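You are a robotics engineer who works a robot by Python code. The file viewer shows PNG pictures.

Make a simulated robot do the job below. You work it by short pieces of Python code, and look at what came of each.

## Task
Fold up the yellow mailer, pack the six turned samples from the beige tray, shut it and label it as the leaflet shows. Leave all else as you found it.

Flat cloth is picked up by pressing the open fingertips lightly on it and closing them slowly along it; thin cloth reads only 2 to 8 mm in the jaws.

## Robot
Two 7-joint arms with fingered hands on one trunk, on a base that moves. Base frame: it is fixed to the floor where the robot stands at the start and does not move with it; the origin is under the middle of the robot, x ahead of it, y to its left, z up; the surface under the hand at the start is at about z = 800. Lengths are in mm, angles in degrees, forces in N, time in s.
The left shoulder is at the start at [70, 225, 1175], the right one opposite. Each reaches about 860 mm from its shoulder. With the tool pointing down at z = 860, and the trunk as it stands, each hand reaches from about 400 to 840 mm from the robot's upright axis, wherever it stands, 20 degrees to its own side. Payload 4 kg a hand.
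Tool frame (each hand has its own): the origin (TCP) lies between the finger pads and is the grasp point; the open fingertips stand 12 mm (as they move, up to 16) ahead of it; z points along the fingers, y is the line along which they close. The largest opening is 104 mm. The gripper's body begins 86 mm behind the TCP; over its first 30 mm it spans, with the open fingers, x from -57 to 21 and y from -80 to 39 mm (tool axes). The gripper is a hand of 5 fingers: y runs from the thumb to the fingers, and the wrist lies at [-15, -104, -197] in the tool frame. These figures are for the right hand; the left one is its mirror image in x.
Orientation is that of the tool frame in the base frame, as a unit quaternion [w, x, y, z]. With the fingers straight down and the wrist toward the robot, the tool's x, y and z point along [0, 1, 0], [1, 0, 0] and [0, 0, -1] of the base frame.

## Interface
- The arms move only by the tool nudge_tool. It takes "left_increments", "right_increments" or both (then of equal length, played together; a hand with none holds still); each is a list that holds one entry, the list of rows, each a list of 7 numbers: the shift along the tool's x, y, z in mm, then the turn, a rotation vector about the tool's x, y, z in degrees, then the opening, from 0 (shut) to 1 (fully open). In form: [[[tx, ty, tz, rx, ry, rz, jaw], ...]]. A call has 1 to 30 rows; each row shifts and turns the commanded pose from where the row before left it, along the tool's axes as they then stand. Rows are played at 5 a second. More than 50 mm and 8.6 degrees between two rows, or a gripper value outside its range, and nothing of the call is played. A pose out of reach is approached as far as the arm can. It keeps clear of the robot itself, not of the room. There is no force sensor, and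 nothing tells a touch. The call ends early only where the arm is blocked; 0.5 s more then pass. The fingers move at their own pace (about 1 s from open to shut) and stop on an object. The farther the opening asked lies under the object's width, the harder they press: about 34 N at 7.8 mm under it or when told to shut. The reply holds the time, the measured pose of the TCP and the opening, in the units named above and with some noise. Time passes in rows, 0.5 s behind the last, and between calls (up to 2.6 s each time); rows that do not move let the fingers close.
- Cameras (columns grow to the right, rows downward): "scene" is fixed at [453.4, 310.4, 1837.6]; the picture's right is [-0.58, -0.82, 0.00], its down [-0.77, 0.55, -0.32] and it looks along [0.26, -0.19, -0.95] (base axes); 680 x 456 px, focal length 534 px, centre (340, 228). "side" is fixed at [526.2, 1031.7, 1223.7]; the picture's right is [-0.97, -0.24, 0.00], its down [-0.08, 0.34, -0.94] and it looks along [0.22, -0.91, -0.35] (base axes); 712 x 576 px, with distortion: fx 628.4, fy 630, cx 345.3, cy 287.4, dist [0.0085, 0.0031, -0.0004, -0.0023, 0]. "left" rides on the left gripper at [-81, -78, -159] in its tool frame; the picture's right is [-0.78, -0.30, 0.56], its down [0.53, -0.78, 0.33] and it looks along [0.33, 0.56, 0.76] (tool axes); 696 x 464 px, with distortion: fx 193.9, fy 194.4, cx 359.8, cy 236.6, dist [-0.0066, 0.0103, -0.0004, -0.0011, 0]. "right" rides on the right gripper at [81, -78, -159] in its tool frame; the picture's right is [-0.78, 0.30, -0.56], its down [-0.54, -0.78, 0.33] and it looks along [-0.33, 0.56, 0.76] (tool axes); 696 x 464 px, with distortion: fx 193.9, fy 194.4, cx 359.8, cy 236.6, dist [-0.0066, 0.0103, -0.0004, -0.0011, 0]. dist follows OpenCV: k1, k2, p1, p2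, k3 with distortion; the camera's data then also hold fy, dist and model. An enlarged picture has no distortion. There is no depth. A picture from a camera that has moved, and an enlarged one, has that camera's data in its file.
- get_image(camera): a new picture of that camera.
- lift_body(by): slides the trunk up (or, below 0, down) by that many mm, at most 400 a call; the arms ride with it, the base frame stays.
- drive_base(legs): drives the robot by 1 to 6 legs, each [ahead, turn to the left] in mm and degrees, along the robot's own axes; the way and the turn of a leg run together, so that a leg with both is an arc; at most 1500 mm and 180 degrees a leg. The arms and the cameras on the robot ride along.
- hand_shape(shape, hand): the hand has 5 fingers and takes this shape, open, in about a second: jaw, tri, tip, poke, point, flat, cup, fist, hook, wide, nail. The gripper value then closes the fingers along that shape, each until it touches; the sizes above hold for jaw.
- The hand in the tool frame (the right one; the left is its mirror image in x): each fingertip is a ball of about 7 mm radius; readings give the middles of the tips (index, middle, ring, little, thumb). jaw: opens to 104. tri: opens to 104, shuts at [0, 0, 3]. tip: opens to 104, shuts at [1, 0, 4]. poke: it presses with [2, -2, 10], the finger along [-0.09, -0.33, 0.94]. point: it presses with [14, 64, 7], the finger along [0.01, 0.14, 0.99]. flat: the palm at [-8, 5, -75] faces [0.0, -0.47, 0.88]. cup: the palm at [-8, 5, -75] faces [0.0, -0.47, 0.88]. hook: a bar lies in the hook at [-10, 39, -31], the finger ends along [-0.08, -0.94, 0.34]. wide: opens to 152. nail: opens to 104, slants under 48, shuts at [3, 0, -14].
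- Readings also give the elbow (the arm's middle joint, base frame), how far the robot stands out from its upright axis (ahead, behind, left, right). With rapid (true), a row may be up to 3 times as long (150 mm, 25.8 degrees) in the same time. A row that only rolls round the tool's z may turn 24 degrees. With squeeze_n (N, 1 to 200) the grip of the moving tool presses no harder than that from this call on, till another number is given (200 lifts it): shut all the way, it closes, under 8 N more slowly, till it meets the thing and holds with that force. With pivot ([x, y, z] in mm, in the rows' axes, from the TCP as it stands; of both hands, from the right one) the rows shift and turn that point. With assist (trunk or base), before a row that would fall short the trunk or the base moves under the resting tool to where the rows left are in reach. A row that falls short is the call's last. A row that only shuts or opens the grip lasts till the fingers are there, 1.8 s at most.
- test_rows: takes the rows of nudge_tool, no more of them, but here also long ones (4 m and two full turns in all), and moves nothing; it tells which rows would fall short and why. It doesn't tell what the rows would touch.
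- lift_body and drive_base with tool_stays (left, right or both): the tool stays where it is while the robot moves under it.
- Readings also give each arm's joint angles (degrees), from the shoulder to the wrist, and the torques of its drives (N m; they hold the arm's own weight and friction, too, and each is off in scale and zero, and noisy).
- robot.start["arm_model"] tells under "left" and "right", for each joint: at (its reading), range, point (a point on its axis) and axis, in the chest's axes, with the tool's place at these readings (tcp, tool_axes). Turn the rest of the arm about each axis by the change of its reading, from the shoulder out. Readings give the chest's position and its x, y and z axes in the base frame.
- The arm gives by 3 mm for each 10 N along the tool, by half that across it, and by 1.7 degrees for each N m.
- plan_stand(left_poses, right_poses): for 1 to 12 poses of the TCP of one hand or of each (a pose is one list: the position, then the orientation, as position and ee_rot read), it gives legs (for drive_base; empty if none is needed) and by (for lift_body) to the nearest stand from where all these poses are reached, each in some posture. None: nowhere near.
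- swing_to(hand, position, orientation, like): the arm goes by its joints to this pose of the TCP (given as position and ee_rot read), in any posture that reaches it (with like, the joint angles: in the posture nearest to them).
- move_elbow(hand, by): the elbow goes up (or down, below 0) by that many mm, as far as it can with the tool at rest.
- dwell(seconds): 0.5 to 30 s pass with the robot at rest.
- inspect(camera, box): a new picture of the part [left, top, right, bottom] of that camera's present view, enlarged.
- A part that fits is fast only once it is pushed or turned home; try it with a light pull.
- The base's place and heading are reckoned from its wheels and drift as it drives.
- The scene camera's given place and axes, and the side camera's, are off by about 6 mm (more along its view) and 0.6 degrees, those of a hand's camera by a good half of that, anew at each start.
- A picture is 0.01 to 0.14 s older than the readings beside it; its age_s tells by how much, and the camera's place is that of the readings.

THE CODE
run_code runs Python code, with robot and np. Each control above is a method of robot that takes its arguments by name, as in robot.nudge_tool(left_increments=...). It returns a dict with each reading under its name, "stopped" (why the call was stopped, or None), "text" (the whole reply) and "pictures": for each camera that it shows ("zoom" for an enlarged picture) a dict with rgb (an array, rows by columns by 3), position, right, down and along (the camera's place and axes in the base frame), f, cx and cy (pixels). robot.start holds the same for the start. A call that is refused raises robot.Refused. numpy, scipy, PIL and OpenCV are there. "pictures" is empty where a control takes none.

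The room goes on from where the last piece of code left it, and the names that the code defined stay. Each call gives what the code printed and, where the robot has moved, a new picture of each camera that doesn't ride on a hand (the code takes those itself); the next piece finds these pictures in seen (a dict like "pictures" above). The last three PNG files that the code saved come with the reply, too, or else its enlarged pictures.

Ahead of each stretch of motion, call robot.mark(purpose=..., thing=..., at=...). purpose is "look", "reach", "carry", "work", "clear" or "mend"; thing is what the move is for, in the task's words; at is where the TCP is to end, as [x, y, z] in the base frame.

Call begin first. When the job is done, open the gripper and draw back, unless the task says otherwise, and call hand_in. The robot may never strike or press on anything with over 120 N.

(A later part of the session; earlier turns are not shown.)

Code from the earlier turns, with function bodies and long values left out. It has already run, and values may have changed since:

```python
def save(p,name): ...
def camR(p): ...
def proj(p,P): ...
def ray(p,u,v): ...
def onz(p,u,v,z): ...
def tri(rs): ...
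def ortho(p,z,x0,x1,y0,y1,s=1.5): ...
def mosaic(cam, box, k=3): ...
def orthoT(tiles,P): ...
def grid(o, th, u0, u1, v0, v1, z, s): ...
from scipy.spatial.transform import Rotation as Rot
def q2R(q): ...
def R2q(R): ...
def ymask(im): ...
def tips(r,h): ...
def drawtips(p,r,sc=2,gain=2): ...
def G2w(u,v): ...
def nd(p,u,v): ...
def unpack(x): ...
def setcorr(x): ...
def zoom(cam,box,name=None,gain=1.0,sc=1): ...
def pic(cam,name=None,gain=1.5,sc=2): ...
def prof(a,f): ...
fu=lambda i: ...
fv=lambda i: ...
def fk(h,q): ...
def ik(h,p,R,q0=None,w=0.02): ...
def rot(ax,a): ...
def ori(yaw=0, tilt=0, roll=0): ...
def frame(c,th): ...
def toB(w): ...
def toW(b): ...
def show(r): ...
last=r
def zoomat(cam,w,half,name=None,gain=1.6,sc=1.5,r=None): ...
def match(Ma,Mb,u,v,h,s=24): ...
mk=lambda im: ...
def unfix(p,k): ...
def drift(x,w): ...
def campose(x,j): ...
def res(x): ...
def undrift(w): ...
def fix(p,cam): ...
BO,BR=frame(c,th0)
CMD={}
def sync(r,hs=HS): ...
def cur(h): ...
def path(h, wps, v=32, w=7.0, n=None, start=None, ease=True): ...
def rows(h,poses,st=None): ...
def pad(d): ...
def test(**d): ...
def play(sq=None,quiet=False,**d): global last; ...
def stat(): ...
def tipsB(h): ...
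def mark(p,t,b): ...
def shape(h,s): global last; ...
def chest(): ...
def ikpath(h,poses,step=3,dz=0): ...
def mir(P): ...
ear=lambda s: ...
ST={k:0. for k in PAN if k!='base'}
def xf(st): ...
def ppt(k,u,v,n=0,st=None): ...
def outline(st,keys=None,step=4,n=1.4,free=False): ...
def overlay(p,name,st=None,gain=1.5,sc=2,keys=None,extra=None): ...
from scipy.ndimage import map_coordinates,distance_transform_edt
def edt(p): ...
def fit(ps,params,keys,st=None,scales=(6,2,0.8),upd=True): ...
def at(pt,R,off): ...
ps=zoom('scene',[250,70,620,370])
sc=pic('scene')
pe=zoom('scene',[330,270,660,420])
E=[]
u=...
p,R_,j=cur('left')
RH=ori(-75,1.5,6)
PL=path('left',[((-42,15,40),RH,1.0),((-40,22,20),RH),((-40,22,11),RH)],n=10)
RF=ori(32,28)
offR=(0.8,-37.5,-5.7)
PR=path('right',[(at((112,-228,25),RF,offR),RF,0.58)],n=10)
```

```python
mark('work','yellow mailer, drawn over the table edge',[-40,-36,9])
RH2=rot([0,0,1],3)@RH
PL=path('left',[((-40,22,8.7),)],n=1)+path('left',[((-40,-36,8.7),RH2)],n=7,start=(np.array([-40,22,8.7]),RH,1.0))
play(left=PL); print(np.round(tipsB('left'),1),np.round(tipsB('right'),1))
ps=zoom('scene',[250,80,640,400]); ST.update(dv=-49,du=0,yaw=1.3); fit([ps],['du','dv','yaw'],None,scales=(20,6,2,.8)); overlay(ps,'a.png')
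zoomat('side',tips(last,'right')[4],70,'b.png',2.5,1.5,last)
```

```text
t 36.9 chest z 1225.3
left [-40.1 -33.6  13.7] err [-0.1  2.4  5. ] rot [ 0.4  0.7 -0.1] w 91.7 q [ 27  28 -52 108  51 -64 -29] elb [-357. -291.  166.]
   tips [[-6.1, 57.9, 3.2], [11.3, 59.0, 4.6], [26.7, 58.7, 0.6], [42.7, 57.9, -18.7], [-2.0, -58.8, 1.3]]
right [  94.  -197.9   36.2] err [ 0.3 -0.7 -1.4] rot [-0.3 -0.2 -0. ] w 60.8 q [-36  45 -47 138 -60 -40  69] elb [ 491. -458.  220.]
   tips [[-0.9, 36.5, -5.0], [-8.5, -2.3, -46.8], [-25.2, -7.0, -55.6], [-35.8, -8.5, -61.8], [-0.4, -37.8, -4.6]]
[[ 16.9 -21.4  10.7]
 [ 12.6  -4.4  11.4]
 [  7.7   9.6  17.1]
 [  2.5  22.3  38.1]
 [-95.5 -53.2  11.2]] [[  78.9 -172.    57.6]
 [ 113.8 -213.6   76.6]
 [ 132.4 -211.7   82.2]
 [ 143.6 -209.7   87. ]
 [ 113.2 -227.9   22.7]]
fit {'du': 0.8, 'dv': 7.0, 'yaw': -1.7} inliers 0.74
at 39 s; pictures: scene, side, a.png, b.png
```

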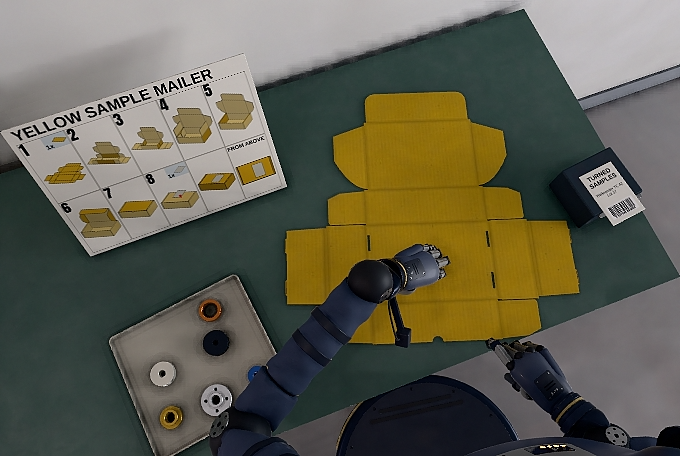

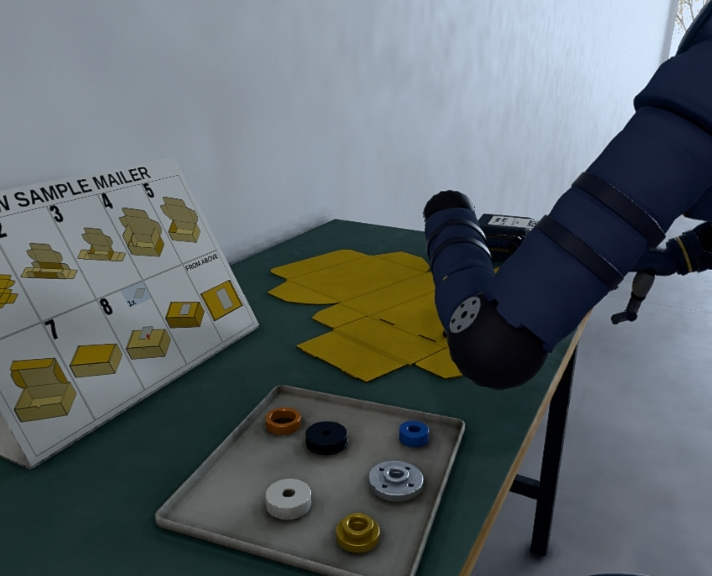

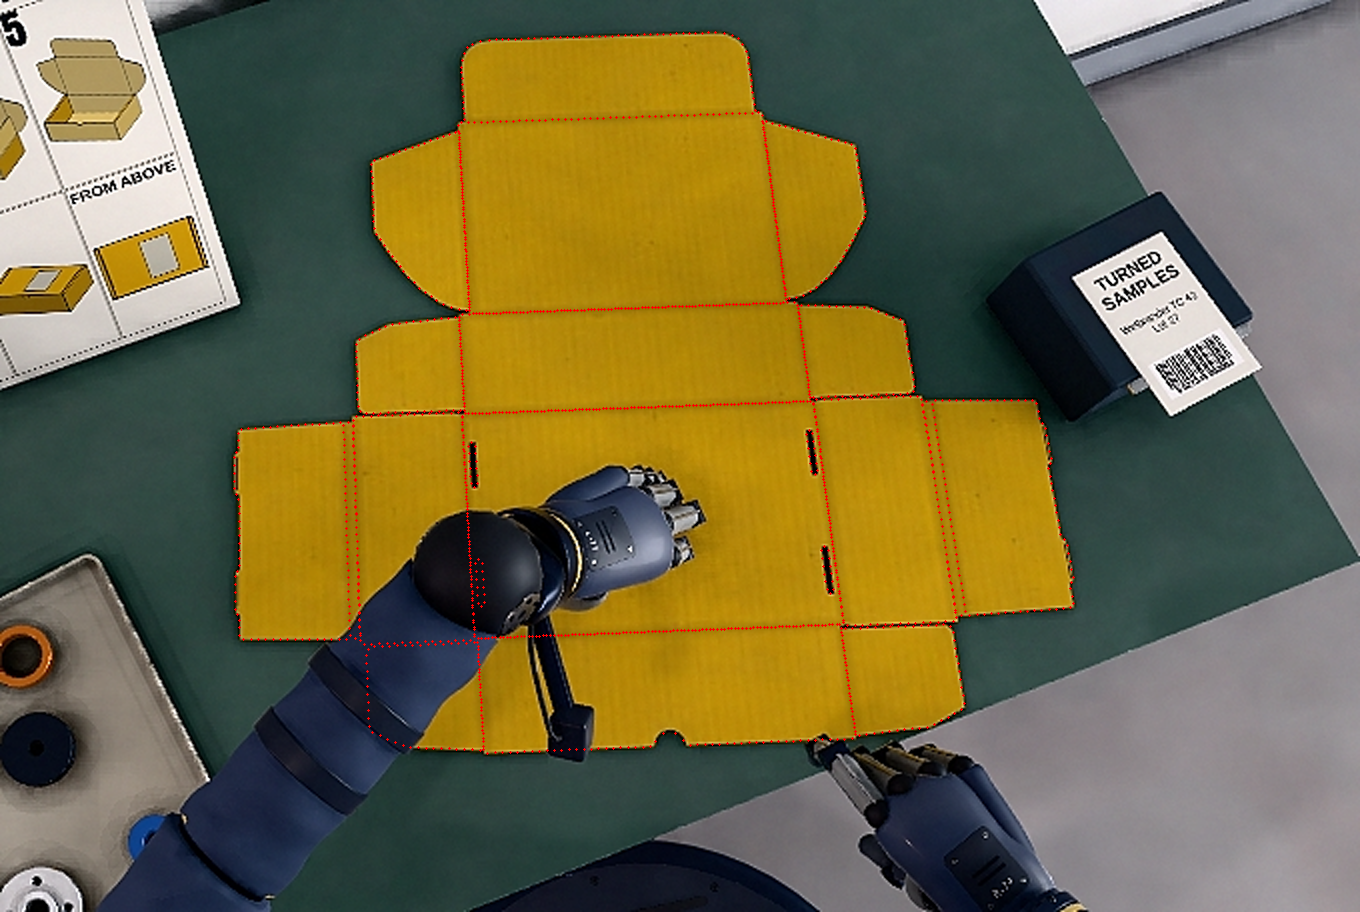

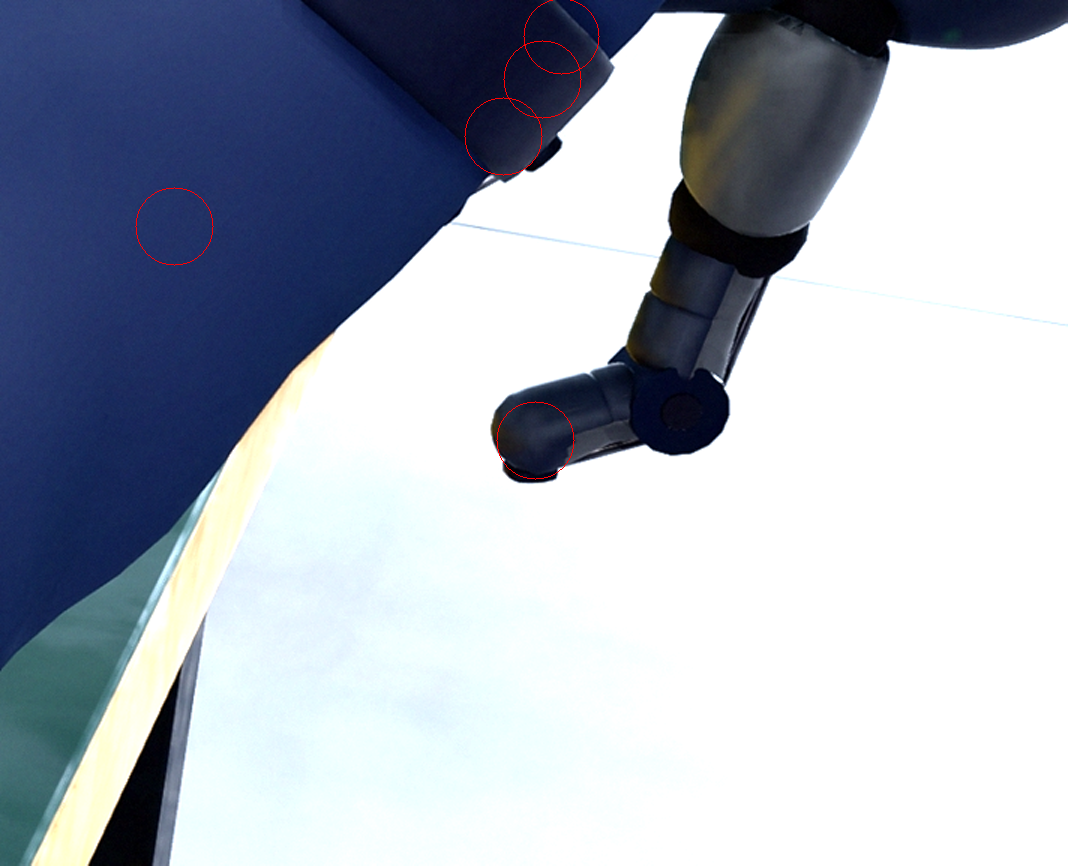

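```python
def setjaw(P,j,i0=0): return [(p,R,(j if i>=i0 else P[0][2])) for i,(p,R,_) in enumerate(P)]
RL=ori(-12,-10); RR=ori(15,-10)
oL=(-5.5,37.4,3.8); oR=(-0.9,36.5,-5.0)
aL=ppt('base',-160,167); aR=ppt('base',165,167)
mark('mend','yellow mailer, drawn over the table edge',at((aL[0],aL[1],8),RL,oL))
PL=path('left',[((-42,-30,32),),(at((aL[0],aL[1],32),RL,oL),RL),(at((aL[0],aL[1],8),RL,oL),)],n=14); PL=setjaw(PL,0.6,2)
PR=path('right',[((140,-20,70),ori(25,10)),(at((aR[0],aR[1],32),RR,oR),RR),(at((aR[0],aR[1],8),RR,oR),)],n=14)
test(left=PL,right=PR); ikpath('left',PL); ikpath('right',PR)
for i in range(14): print(np.round(PL[i][0]+PL[i][1]@oL),np.round(PR[i][0]+PR[i][1]@oR))
```

```text
test 14 every row is in reach
left fingertips at the last pose, as now bent (base frame): [[818.0, 25.0, 804.0], [831.0, 36.0, 804.0], [841.0, 48.0, 807.0], [854.0, 59.0, 826.0], [740.0, 108.0, 826.0]]
right fingertips at the last pose, as now bent (base frame): [[622.0, -230.0, 808.0], [589.0, -229.0, 856.0], [582.0, -244.0, 865.0], [579.0, -255.0, 872.0], [551.0, -209.0, 821.0]]
0 [ 28  29 -51 109  52 -65 -28] 0.0 elb [-359. -290.  171.]
3 [ 32  28 -50 105  48 -67 -15] 0.0 elb [-358. -272.  180.]
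6 [ 37  27 -48  95  46 -68  -5] 0.0 elb [-353. -245.  195.]
9 [ 43  24 -47  82  43 -70   4] 0.0 elb [-341. -215.  212.]
12 [ 46  21 -48  76  37 -72  17] 0.0 elb [-328. -199.  219.]
13 [ 45  20 -48  74  37 -70  16] 0.0 elb [-325. -202.  214.]
0 [-34  45 -45 140 -52 -41  64] 0.0 elb [ 490. -447.  215.]
3 [-18  44 -35 143 -13 -54  43] 0.0 elb [ 479. -386.  187.]
6 [ -1  41 -29 134  12 -67  33] 0.0 elb [ 456. -313.  169.]
9 [ 18  34 -27 113  26 -76  24] 0.0 elb [ 416. -229.  168.]
12 [ 28  28 -28  94  28 -80  20] 0.0 elb [ 378. -183.  174.]
13 [ 27  28 -29  92  28 -77  20] 0.0 elb [ 376. -188.  169.]
[ -4. -26.  21.] [  82. -157.   64.]
[ -8. -16.  30.] [  89. -129.   71.]
[-16.   0.  31.] [  97. -100.   77.]
[-29.  21.  33.] [104. -72.  80.]
[-44.  44.  33.] [111. -44.  82.]
[-61.  68.  34.] [119. -16.  82.]
[-80.  92.  34.] [126.  12.  81.]
[-98. 116.  34.] [135.  44.  78.]
[-115.  137.   34.] [145.  81.  72.]
[-131.  155.   34.] [155. 116.  64.]
[-143.  169.   33.] [163. 146.  54.]
[-151.  177.   32.] [169. 165.  41.]
[-154.  179.   24.] [171. 169.  24.]
[-154.  179.    8.] [171. 169.   8.]
at 40 s; pictures: scene, side
```

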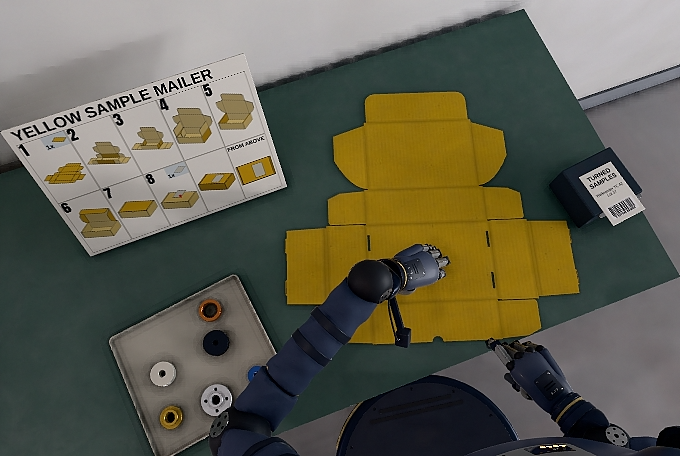

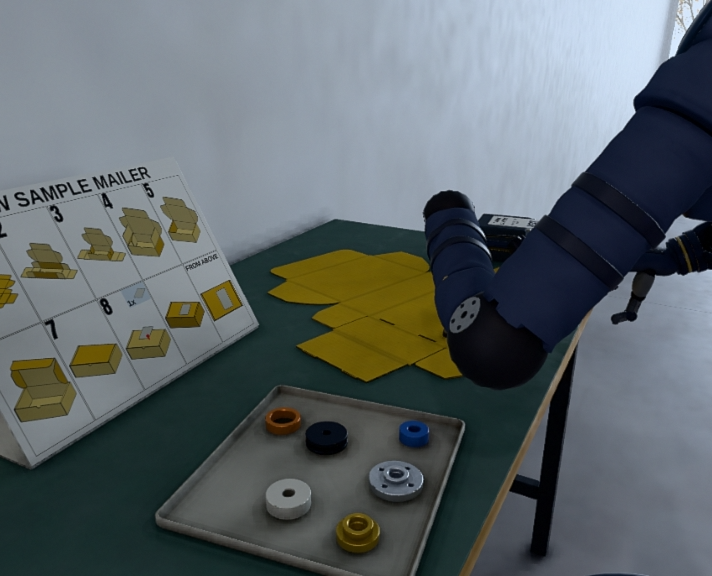

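```python
play(left=PL,right=PR); print(np.round(tipsB('left'),1),np.round(tipsB('right'),1))
zoomat('left',tips(last,'left')[0],60,'a.png',1.6,1.3)
zoomat('right',tips(last,'right')[0],60,'b.png',1.6,1.3)
```

```text
t 44.8 chest z 1224.8
left [-169.5  144.3   18.9] err [-2.5 -0.2  0.7] rot [0.6 0.  0.1] w 62.3 q [ 41  17 -40  75  31 -72  12] elb [-310. -206.  196.]
   tips [[-5.1, 36.6, 3.7], [11.5, 38.5, 4.6], [26.6, 38.8, -0.9], [41.7, 40.5, -12.5], [0.5, -38.7, 2.7]]
right [179.2 131.2  12.3] err [-0.3 -2.   2.9] rot [-0.2  0.1  0.1] w 60.8 q [ 33  36 -42  92  35 -72  29] elb [ 411. -166.  204.]
   tips [[-0.9, 36.5, -5.0], [-8.5, -2.3, -46.8], [-25.2, -7.0, -55.6], [-35.8, -8.5, -61.8], [-0.4, -37.8, -4.6]]
[[-157.2  178.     9.2]
 [-173.1  183.2    8.1]
 [-187.6  187.4   13.5]
 [-201.6  194.    24.7]
 [-177.9  106.7   22.6]] [[170.5 167.   10.8]
 [185.9 139.3  58.7]
 [202.9 140.7  68.2]
 [213.2 143.1  74.6]
 [189.1  96.2  23.5]]
at 45 s; pictures: scene, side, a.png, b.png
```

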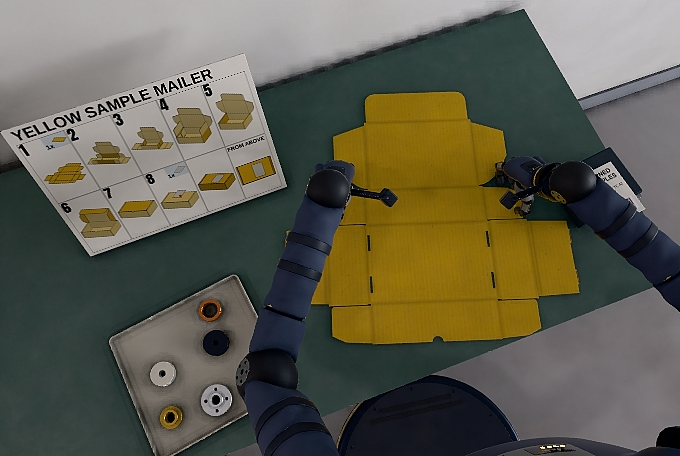

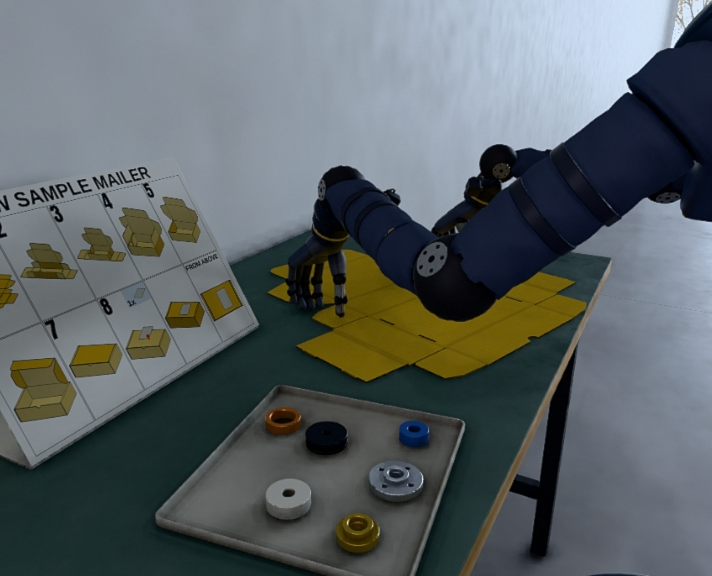

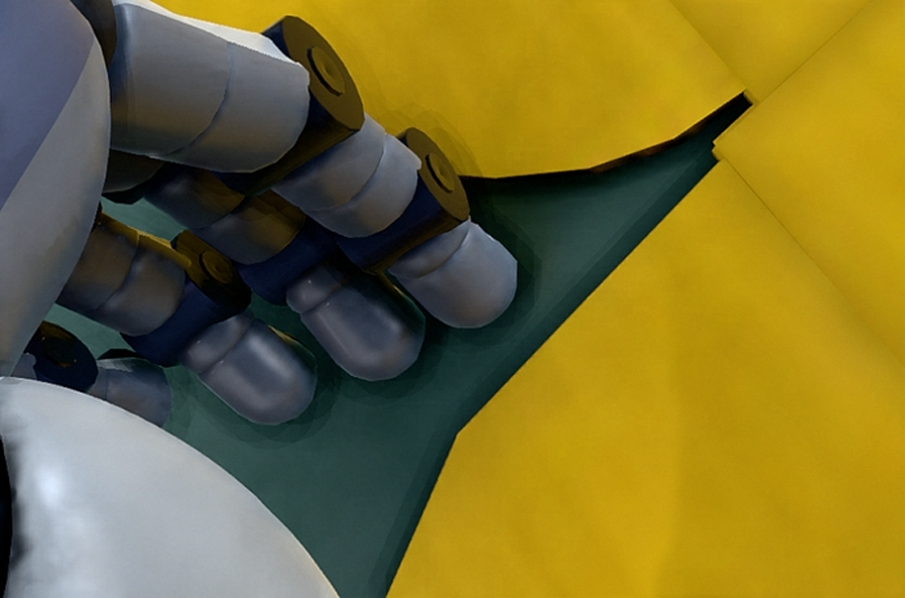

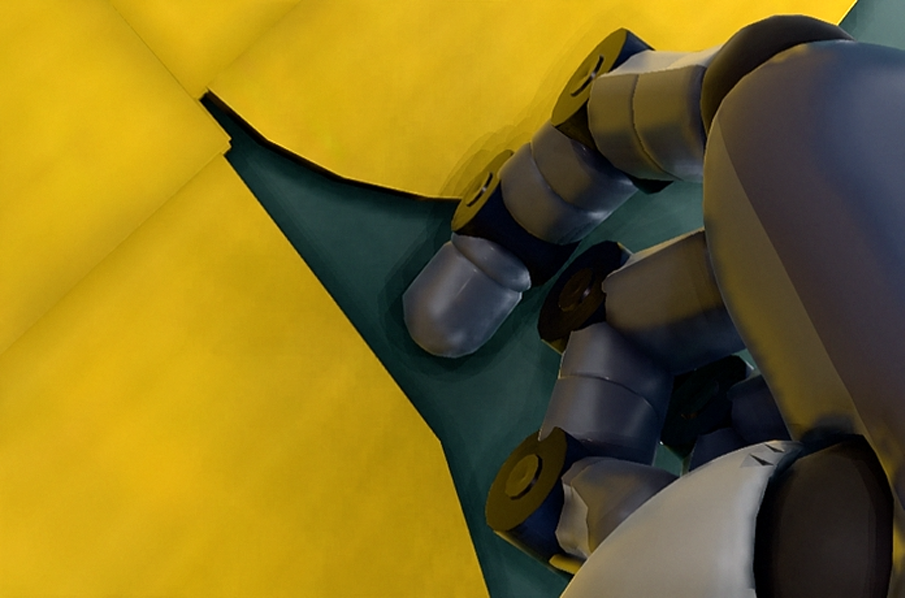

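```python
pl=cur('left')[0]; pr=cur('right')[0]
mark('work','yellow mailer, drawn over the table edge',pl+[0,-71,0])
play(left=path('left',[(pl+[0,-71,-1],)],n=8),right=path('right',[(pr+[0,-56,1],)],n=8)); print(np.round(tipsB('left'),1),np.round(tipsB('right'),1))
ps=zoom('scene',[250,80,640,400]); ST.update(dv=-49,du=0,yaw=1.3); fit([ps],['du','dv','yaw'],None,scales=(20,6,2,.8)); overlay(ps,'a.png')
```

```text
t 46.9 chest z 1222.8
left [-167.1   73.7   18.5] err [-0.2  0.1  1.3] rot [ 0.7 -0.1  0.1] w 62.2 q [ 32  24 -39  94  29 -78  19] elb [-340. -264.  172.]
   tips [[-5.7, 37.6, 4.0], [12.6, 39.3, 4.3], [26.6, 38.8, -0.9], [41.7, 40.5, -12.5], [0.5, -38.7, 2.7]]
right [181.2  78.8  11.2] err [1.8 1.6 0.8] rot [0.3 0.  0.1] w 60.3 q [ 27  41 -42 105  32 -74  36] elb [ 437. -198.  202.]
   tips [[-0.9, 36.5, -5.0], [-8.5, -2.3, -46.8], [-25.2, -7.0, -55.6], [-35.8, -8.5, -61.8], [-0.4, -37.8, -4.6]]
[[-154.1  108.2    8.5]
 [-171.6  113.6    7.9]
 [-185.3  116.8   13.2]
 [-199.3  123.4   24.4]
 [-175.6   36.    22.1]] [[172.5 114.6   9.9]
 [187.9  86.4  57.7]
 [204.8  87.7  67.2]
 [215.2  90.1  73.6]
 [191.1  43.7  22.1]]
fit {'du': 8.8, 'dv': -45.5, 'yaw': 1.3} inliers 0.69
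at 47 s; pictures: scene, side, a.png
```

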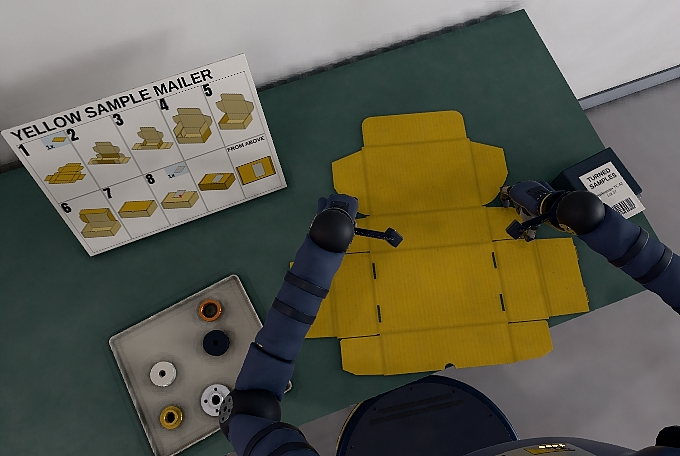

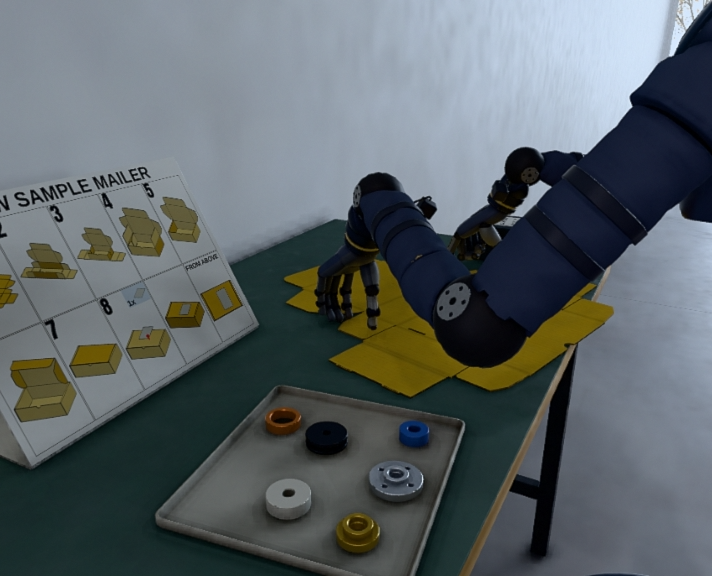

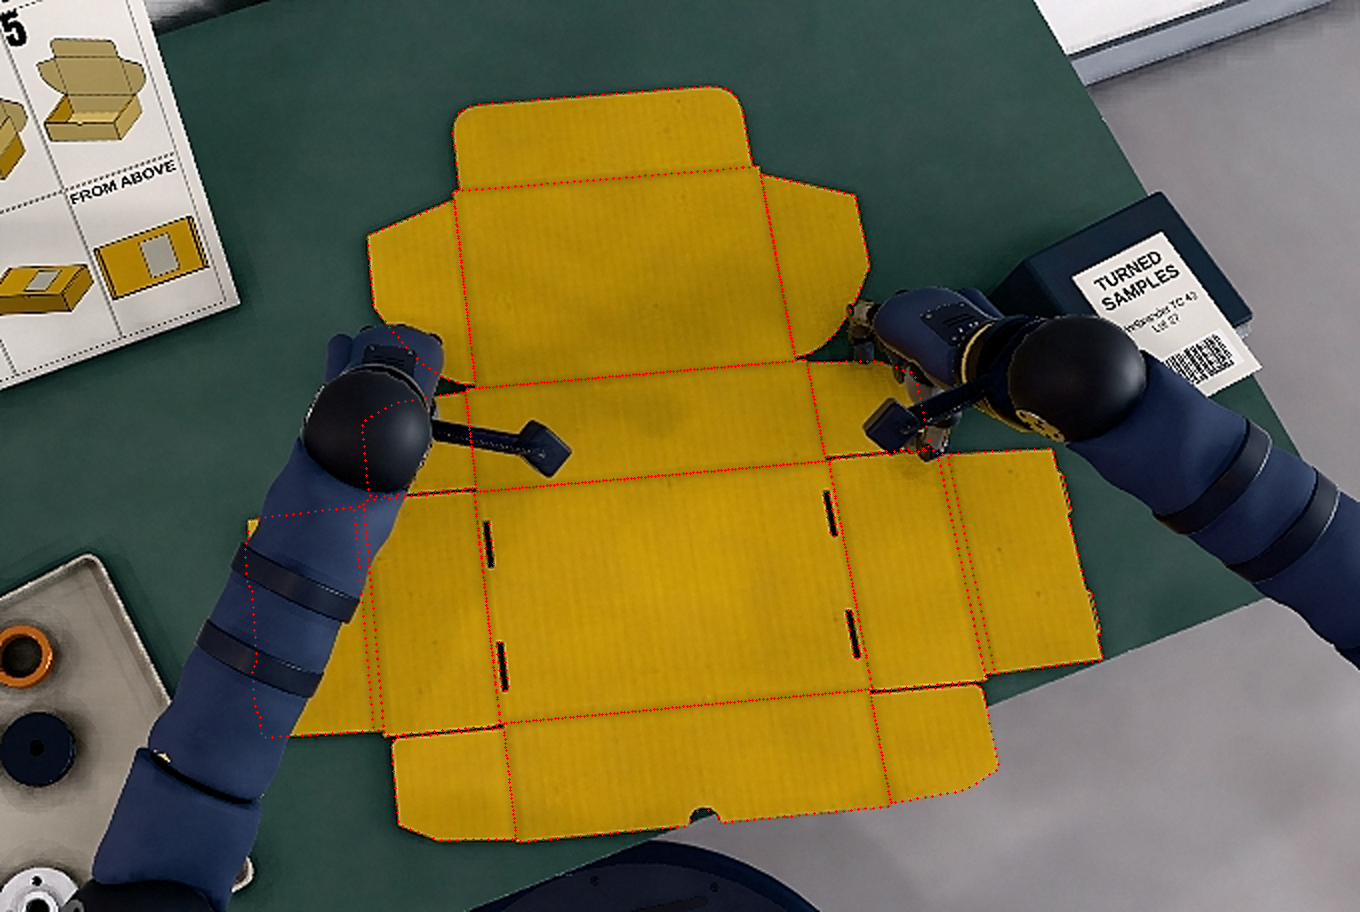

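```python
def bp(u,v,h): return rot([0,0,1],ST['yaw'])@np.array([u,v,h],float)+[ST['du'],ST['dv'],0]
def bo(yaw=0,tilt=0,roll=0): return ori(yaw+ST['yaw'],tilt,roll)
def tob(p): return (np.array(p)-[ST['du'],ST['dv'],0])@rot([0,0,1],ST['yaw'])
def wa(**k): s=dict(ST); s.update(k); return s
pl=cur('left')[0]; pr=cur('right')[0]
RH=bo(-78,1,3); RF=bo(32,28)
mark('reach','front wall of the yellow mailer',at(bp(100,-149,-12),RF,offR))
PL=path('left',[(pl+[2,2,20],),(bp(-42,18,36),RH),(bp(-40,15,20),RH),(bp(-40,15,12),RH)],n=17)
PR=path('right',[(pr+[0,0,22],),(at(bp(125,-100,45),bo(28,18),offR),bo(28,18)),(at(bp(114,-178,22),RF,offR),RF),(at(bp(112,-178,-10),RF,offR),),(at(bp(100,-149,-13),RF,offR),)],n=17)
test(left=PL,right=PR)
for i in range(17): print(np.round(tob(PR[i][0]+PR[i][1]@offR)),np.round(tob(PR[i][0]+PR[i][1]@oR)), np.round(np.degrees(Rot.from_matrix(PR[i][1]@PR[max(i-1,0)][1].T).magnitude()),1))
```

```text
test 17 every row is in reach
left fingertips at the last pose, as now bent (base frame): [[543.0, 13.0, 807.0], [559.0, 6.0, 808.0], [573.0, 1.0, 813.0], [587.0, -4.0, 826.0], [573.0, 83.0, 807.0]]
right fingertips at the last pose, as now bent (base frame): [[412.0, 11.0, 821.0], [357.0, 1.0, 839.0], [351.0, -16.0, 845.0], [347.0, -27.0, 850.0], [346.0, 9.0, 786.0]]
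[181.  84.  36.] [166. 155.  23.] 0.0
[181.  82.  46.] [164. 153.  35.] 2.0
[178.  73.  48.] [159. 144.  41.] 3.6
[173.  56.  50.] [152. 127.  47.] 3.6
[165.  34.  50.] [142. 104.  51.] 3.6
[156.   8.  50.] [131.  77.  56.] 3.6
[147. -20.  50.] [120.  49.  59.] 3.6
[138. -48.  49.] [109.  19.  62.] 3.6
[131. -75.  47.] [100.  -9.  65.] 3.6
[125. -98.  45.] [ 94. -35.  67.] 3.6
[ 122. -123.   42.] [ 89. -62.  67.] 3.0
[ 118. -152.   37.] [ 85. -92.  65.] 3.0
[ 115. -173.   29.] [  82. -115.   61.] 3.0
[ 114. -178.   17.] [  80. -121.   52.] 2.1
[ 112. -178.   -9.] [  79. -121.   25.] 0.0
[ 106. -164.  -13.] [  72. -107.   22.] 0.0
[ 100. -149.  -13.] [ 67. -92.  21.] 0.0
at 47 s; pictures: scene, side
```

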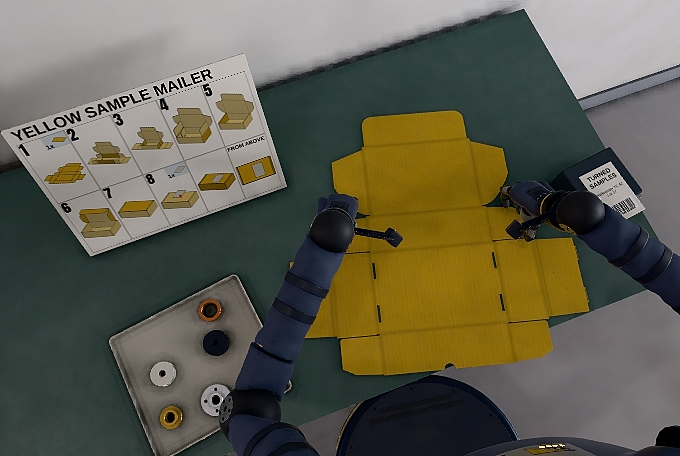

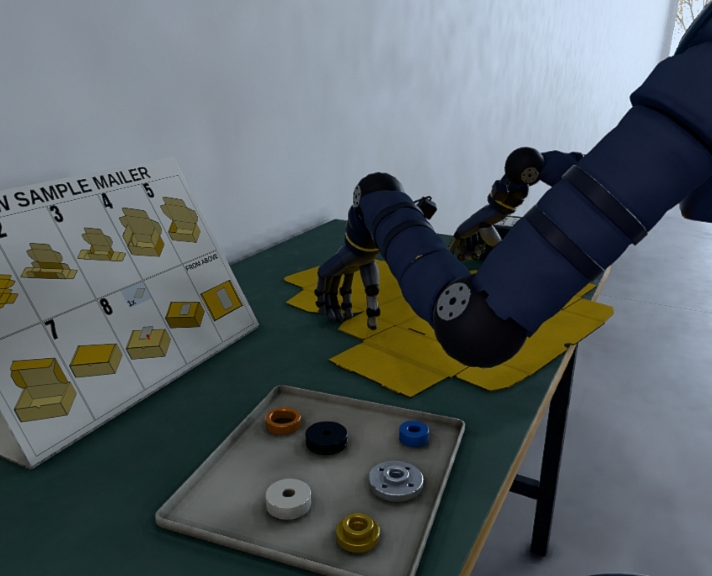

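```python
_path=path
def path(h,wps,n=None,**k):
    st=k.get('start') or cur(h)
    while True:
        out=_path(h,wps,n=n,**k); A=[st]+out
        if max(np.linalg.norm(b[0]-a[0]) for a,b in zip(A[:-1],A[1:]))<49.5 and max(np.degrees(Rot.from_matrix(a[1].T@b[1]).magnitude()) for a,b in zip(A[:-1],A[1:]))<8.5: return out
        n=len(out)+1
PL=path('left',[(pl+[2,2,20],),(bp(-42,18,36),RH),(bp(-40,15,20),RH),(bp(-40,15,12),RH)],n=17)
play(left=PL,right=PR); print(np.round(tob(tipsB('left')),1),np.round(tob(tipsB('right')),1))
zoomat('right',tips(last,'right')[4],70,'a.png',1.6,1.3)
zoomat('side',tips(last,'right')[4],70,'b.png',1.6,1.3)
```

```text
t 50.8 chest z 1224.8
left [-30.8 -31.5  15.1] err [ 0.7 -0.1  3.1] rot [-0.   0.2  0.1] w 64.3 q [ 30  26 -52 104  58 -67 -34] elb [-348. -279.  170.]
   tips [[-6.3, 37.9, 4.4], [10.5, 38.5, 4.0], [26.6, 38.8, -0.9], [41.7, 40.5, -12.5], [-0.2, -39.5, 2.5]]
right [  96.  -165.1   -2.3] err [ 2.9 -3.3 -1.9] rot [-0.  -0.   0.1] w 60.5 q [-30  44 -44 130 -56 -34  72] elb [ 482. -429.  204.]
   tips [[-0.9, 36.5, -5.0], [-8.5, -2.3, -46.8], [-25.2, -7.0, -55.6], [-35.8, -8.5, -61.8], [0.0, -37.6, -4.7]]
[[ -0.9  16.9  10.9]
 [ -3.8  33.4  12.2]
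 [ -6.9  48.9  17.9]
 [ -8.4  63.4  30.3]
 [-77.8   6.6  12.1]] [[  69.4  -95.8   19.2]
 [ 104.5 -137.4   37.9]
 [ 123.  -135.6   43.5]
 [ 134.3 -133.5   48.3]
 [ 103.3 -151.6  -15.8]]
at 51 s; pictures: scene, side, a.png, b.png
```

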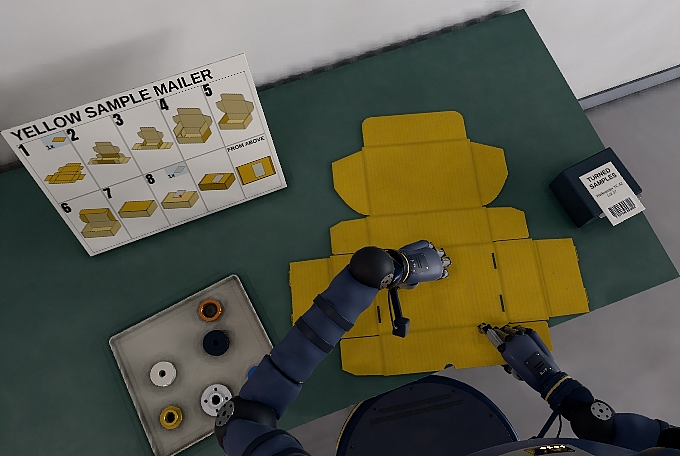

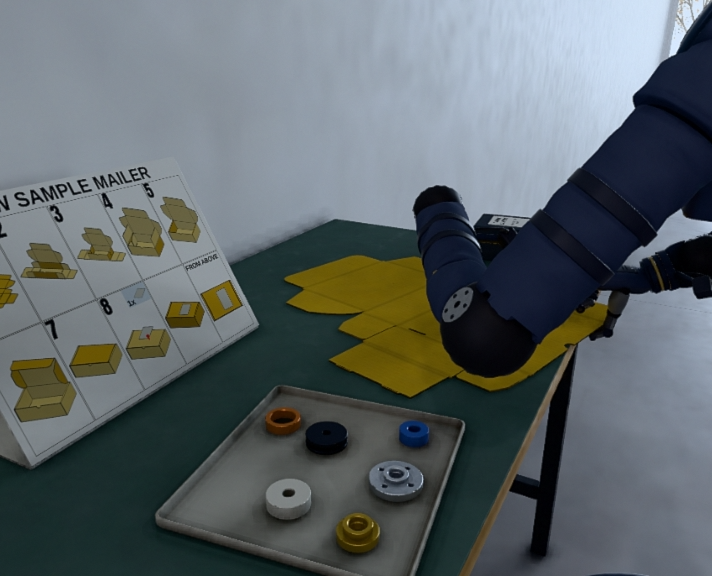

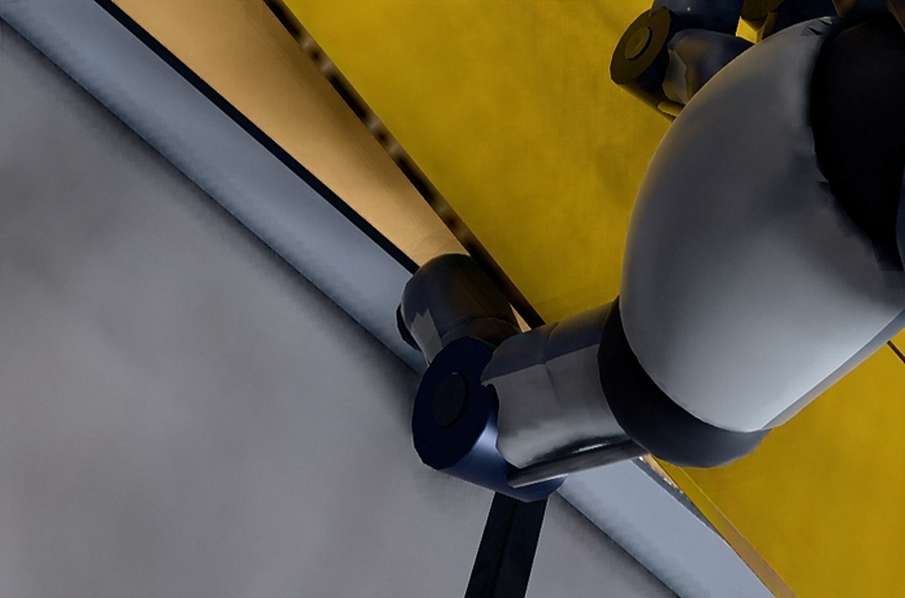

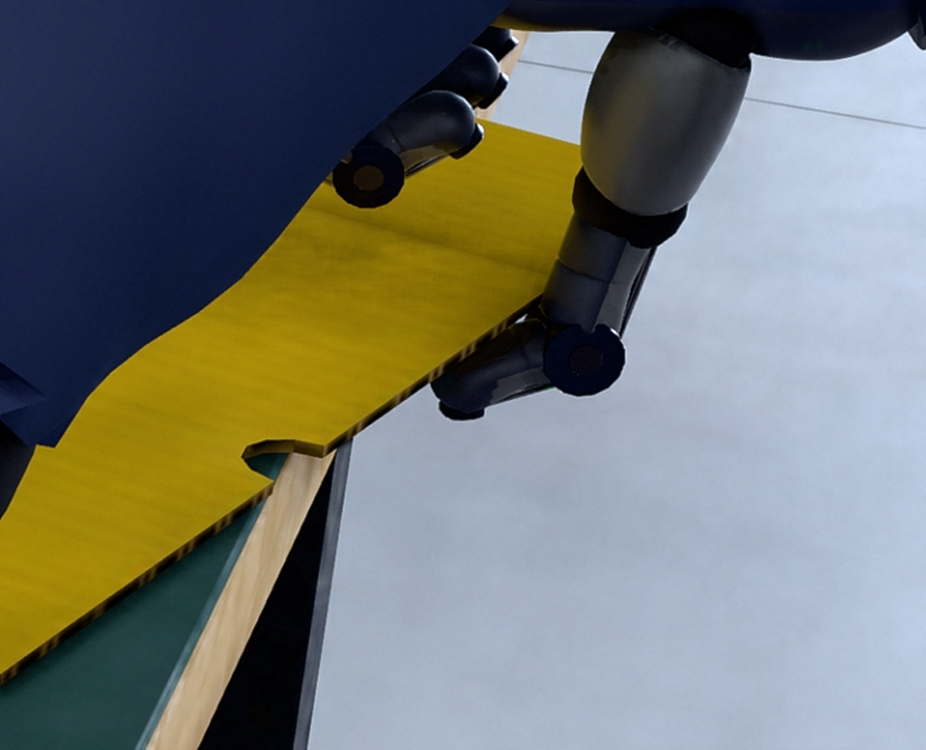

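```python
def fpose(th):
    f=np.clip(th/110,0,1); R=bo(32-14*f,28-16*f); r=66-5*min(1,th/40)
    return (at(ppt('F',100,-82-r,-9.2,wa(F=th)),R,offR),R,0.58)
PR=[fpose(t) for t in [0,6,14,24,34,44,54,64,74,84,94,102,108,110]]
mark('work','front wall of the yellow mailer',PR[-1][0])
play(right=PR); print(np.round(tob(tipsB('right')),1))
ps=zoom('scene',[250,80,640,400]); pl_=pic('left'); 
ST['F']=108; fit([ps],['du','dv','yaw'],['base','B','L','T','Wl','Wr','Sr','Ir','Sl','Il','EBl','EBr'])
pd_=zoomat('side',toW(bp(0,-82,40)),220)
fit([ps,pl_,pd_],['F','EFl','EFr'],['F','EFl','EFr']); overlay(ps,'a.png'); overlay(pl_,'b.png'); overlay(pd_,'c.png',sc=1.6)
```

```text
t 54.1 chest z 1223.8
left [-31.3 -30.8  14.4] err [0.2 0.5 2.4] rot [0.1 0.2 0.1] w 60.1 q [ 30  26 -52 104  58 -67 -34] elb [-350. -276.  168.]
   tips [[-5.5, 36.6, 4.3], [10.5, 38.5, 4.0], [26.6, 38.8, -0.9], [41.7, 40.5, -12.5], [2.6, -38.4, 1.6]]
right [ 98.7 -80.4  66. ] err [ 0.1 -3.4  1.9] rot [ 0.1 -0.1  0.3] w 59.9 q [ -4  35 -43 140 -12 -75  45] elb [ 430. -337.  148.]
   tips [[-0.9, 36.5, -5.0], [-8.5, -2.3, -46.8], [-25.2, -7.0, -55.6], [-35.8, -8.5, -61.8], [-0.2, -38.2, -6.5]]
[[ 79.   -3.8  78.5]
 [100.8 -45.8 111.3]
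 [118.7 -46.6 119. ]
 [129.6 -45.9 124.7]
 [101.5 -73.6  64.3]]
fit {'du': 5.9, 'dv': -17.0, 'yaw': 13.0} inliers 0.72
fit {'F': 123.1, 'EFl': -5.9, 'EFr': -7.6} inliers 0.1
at 54 s; pictures: scene, side, a.png, b.png, c.png
```

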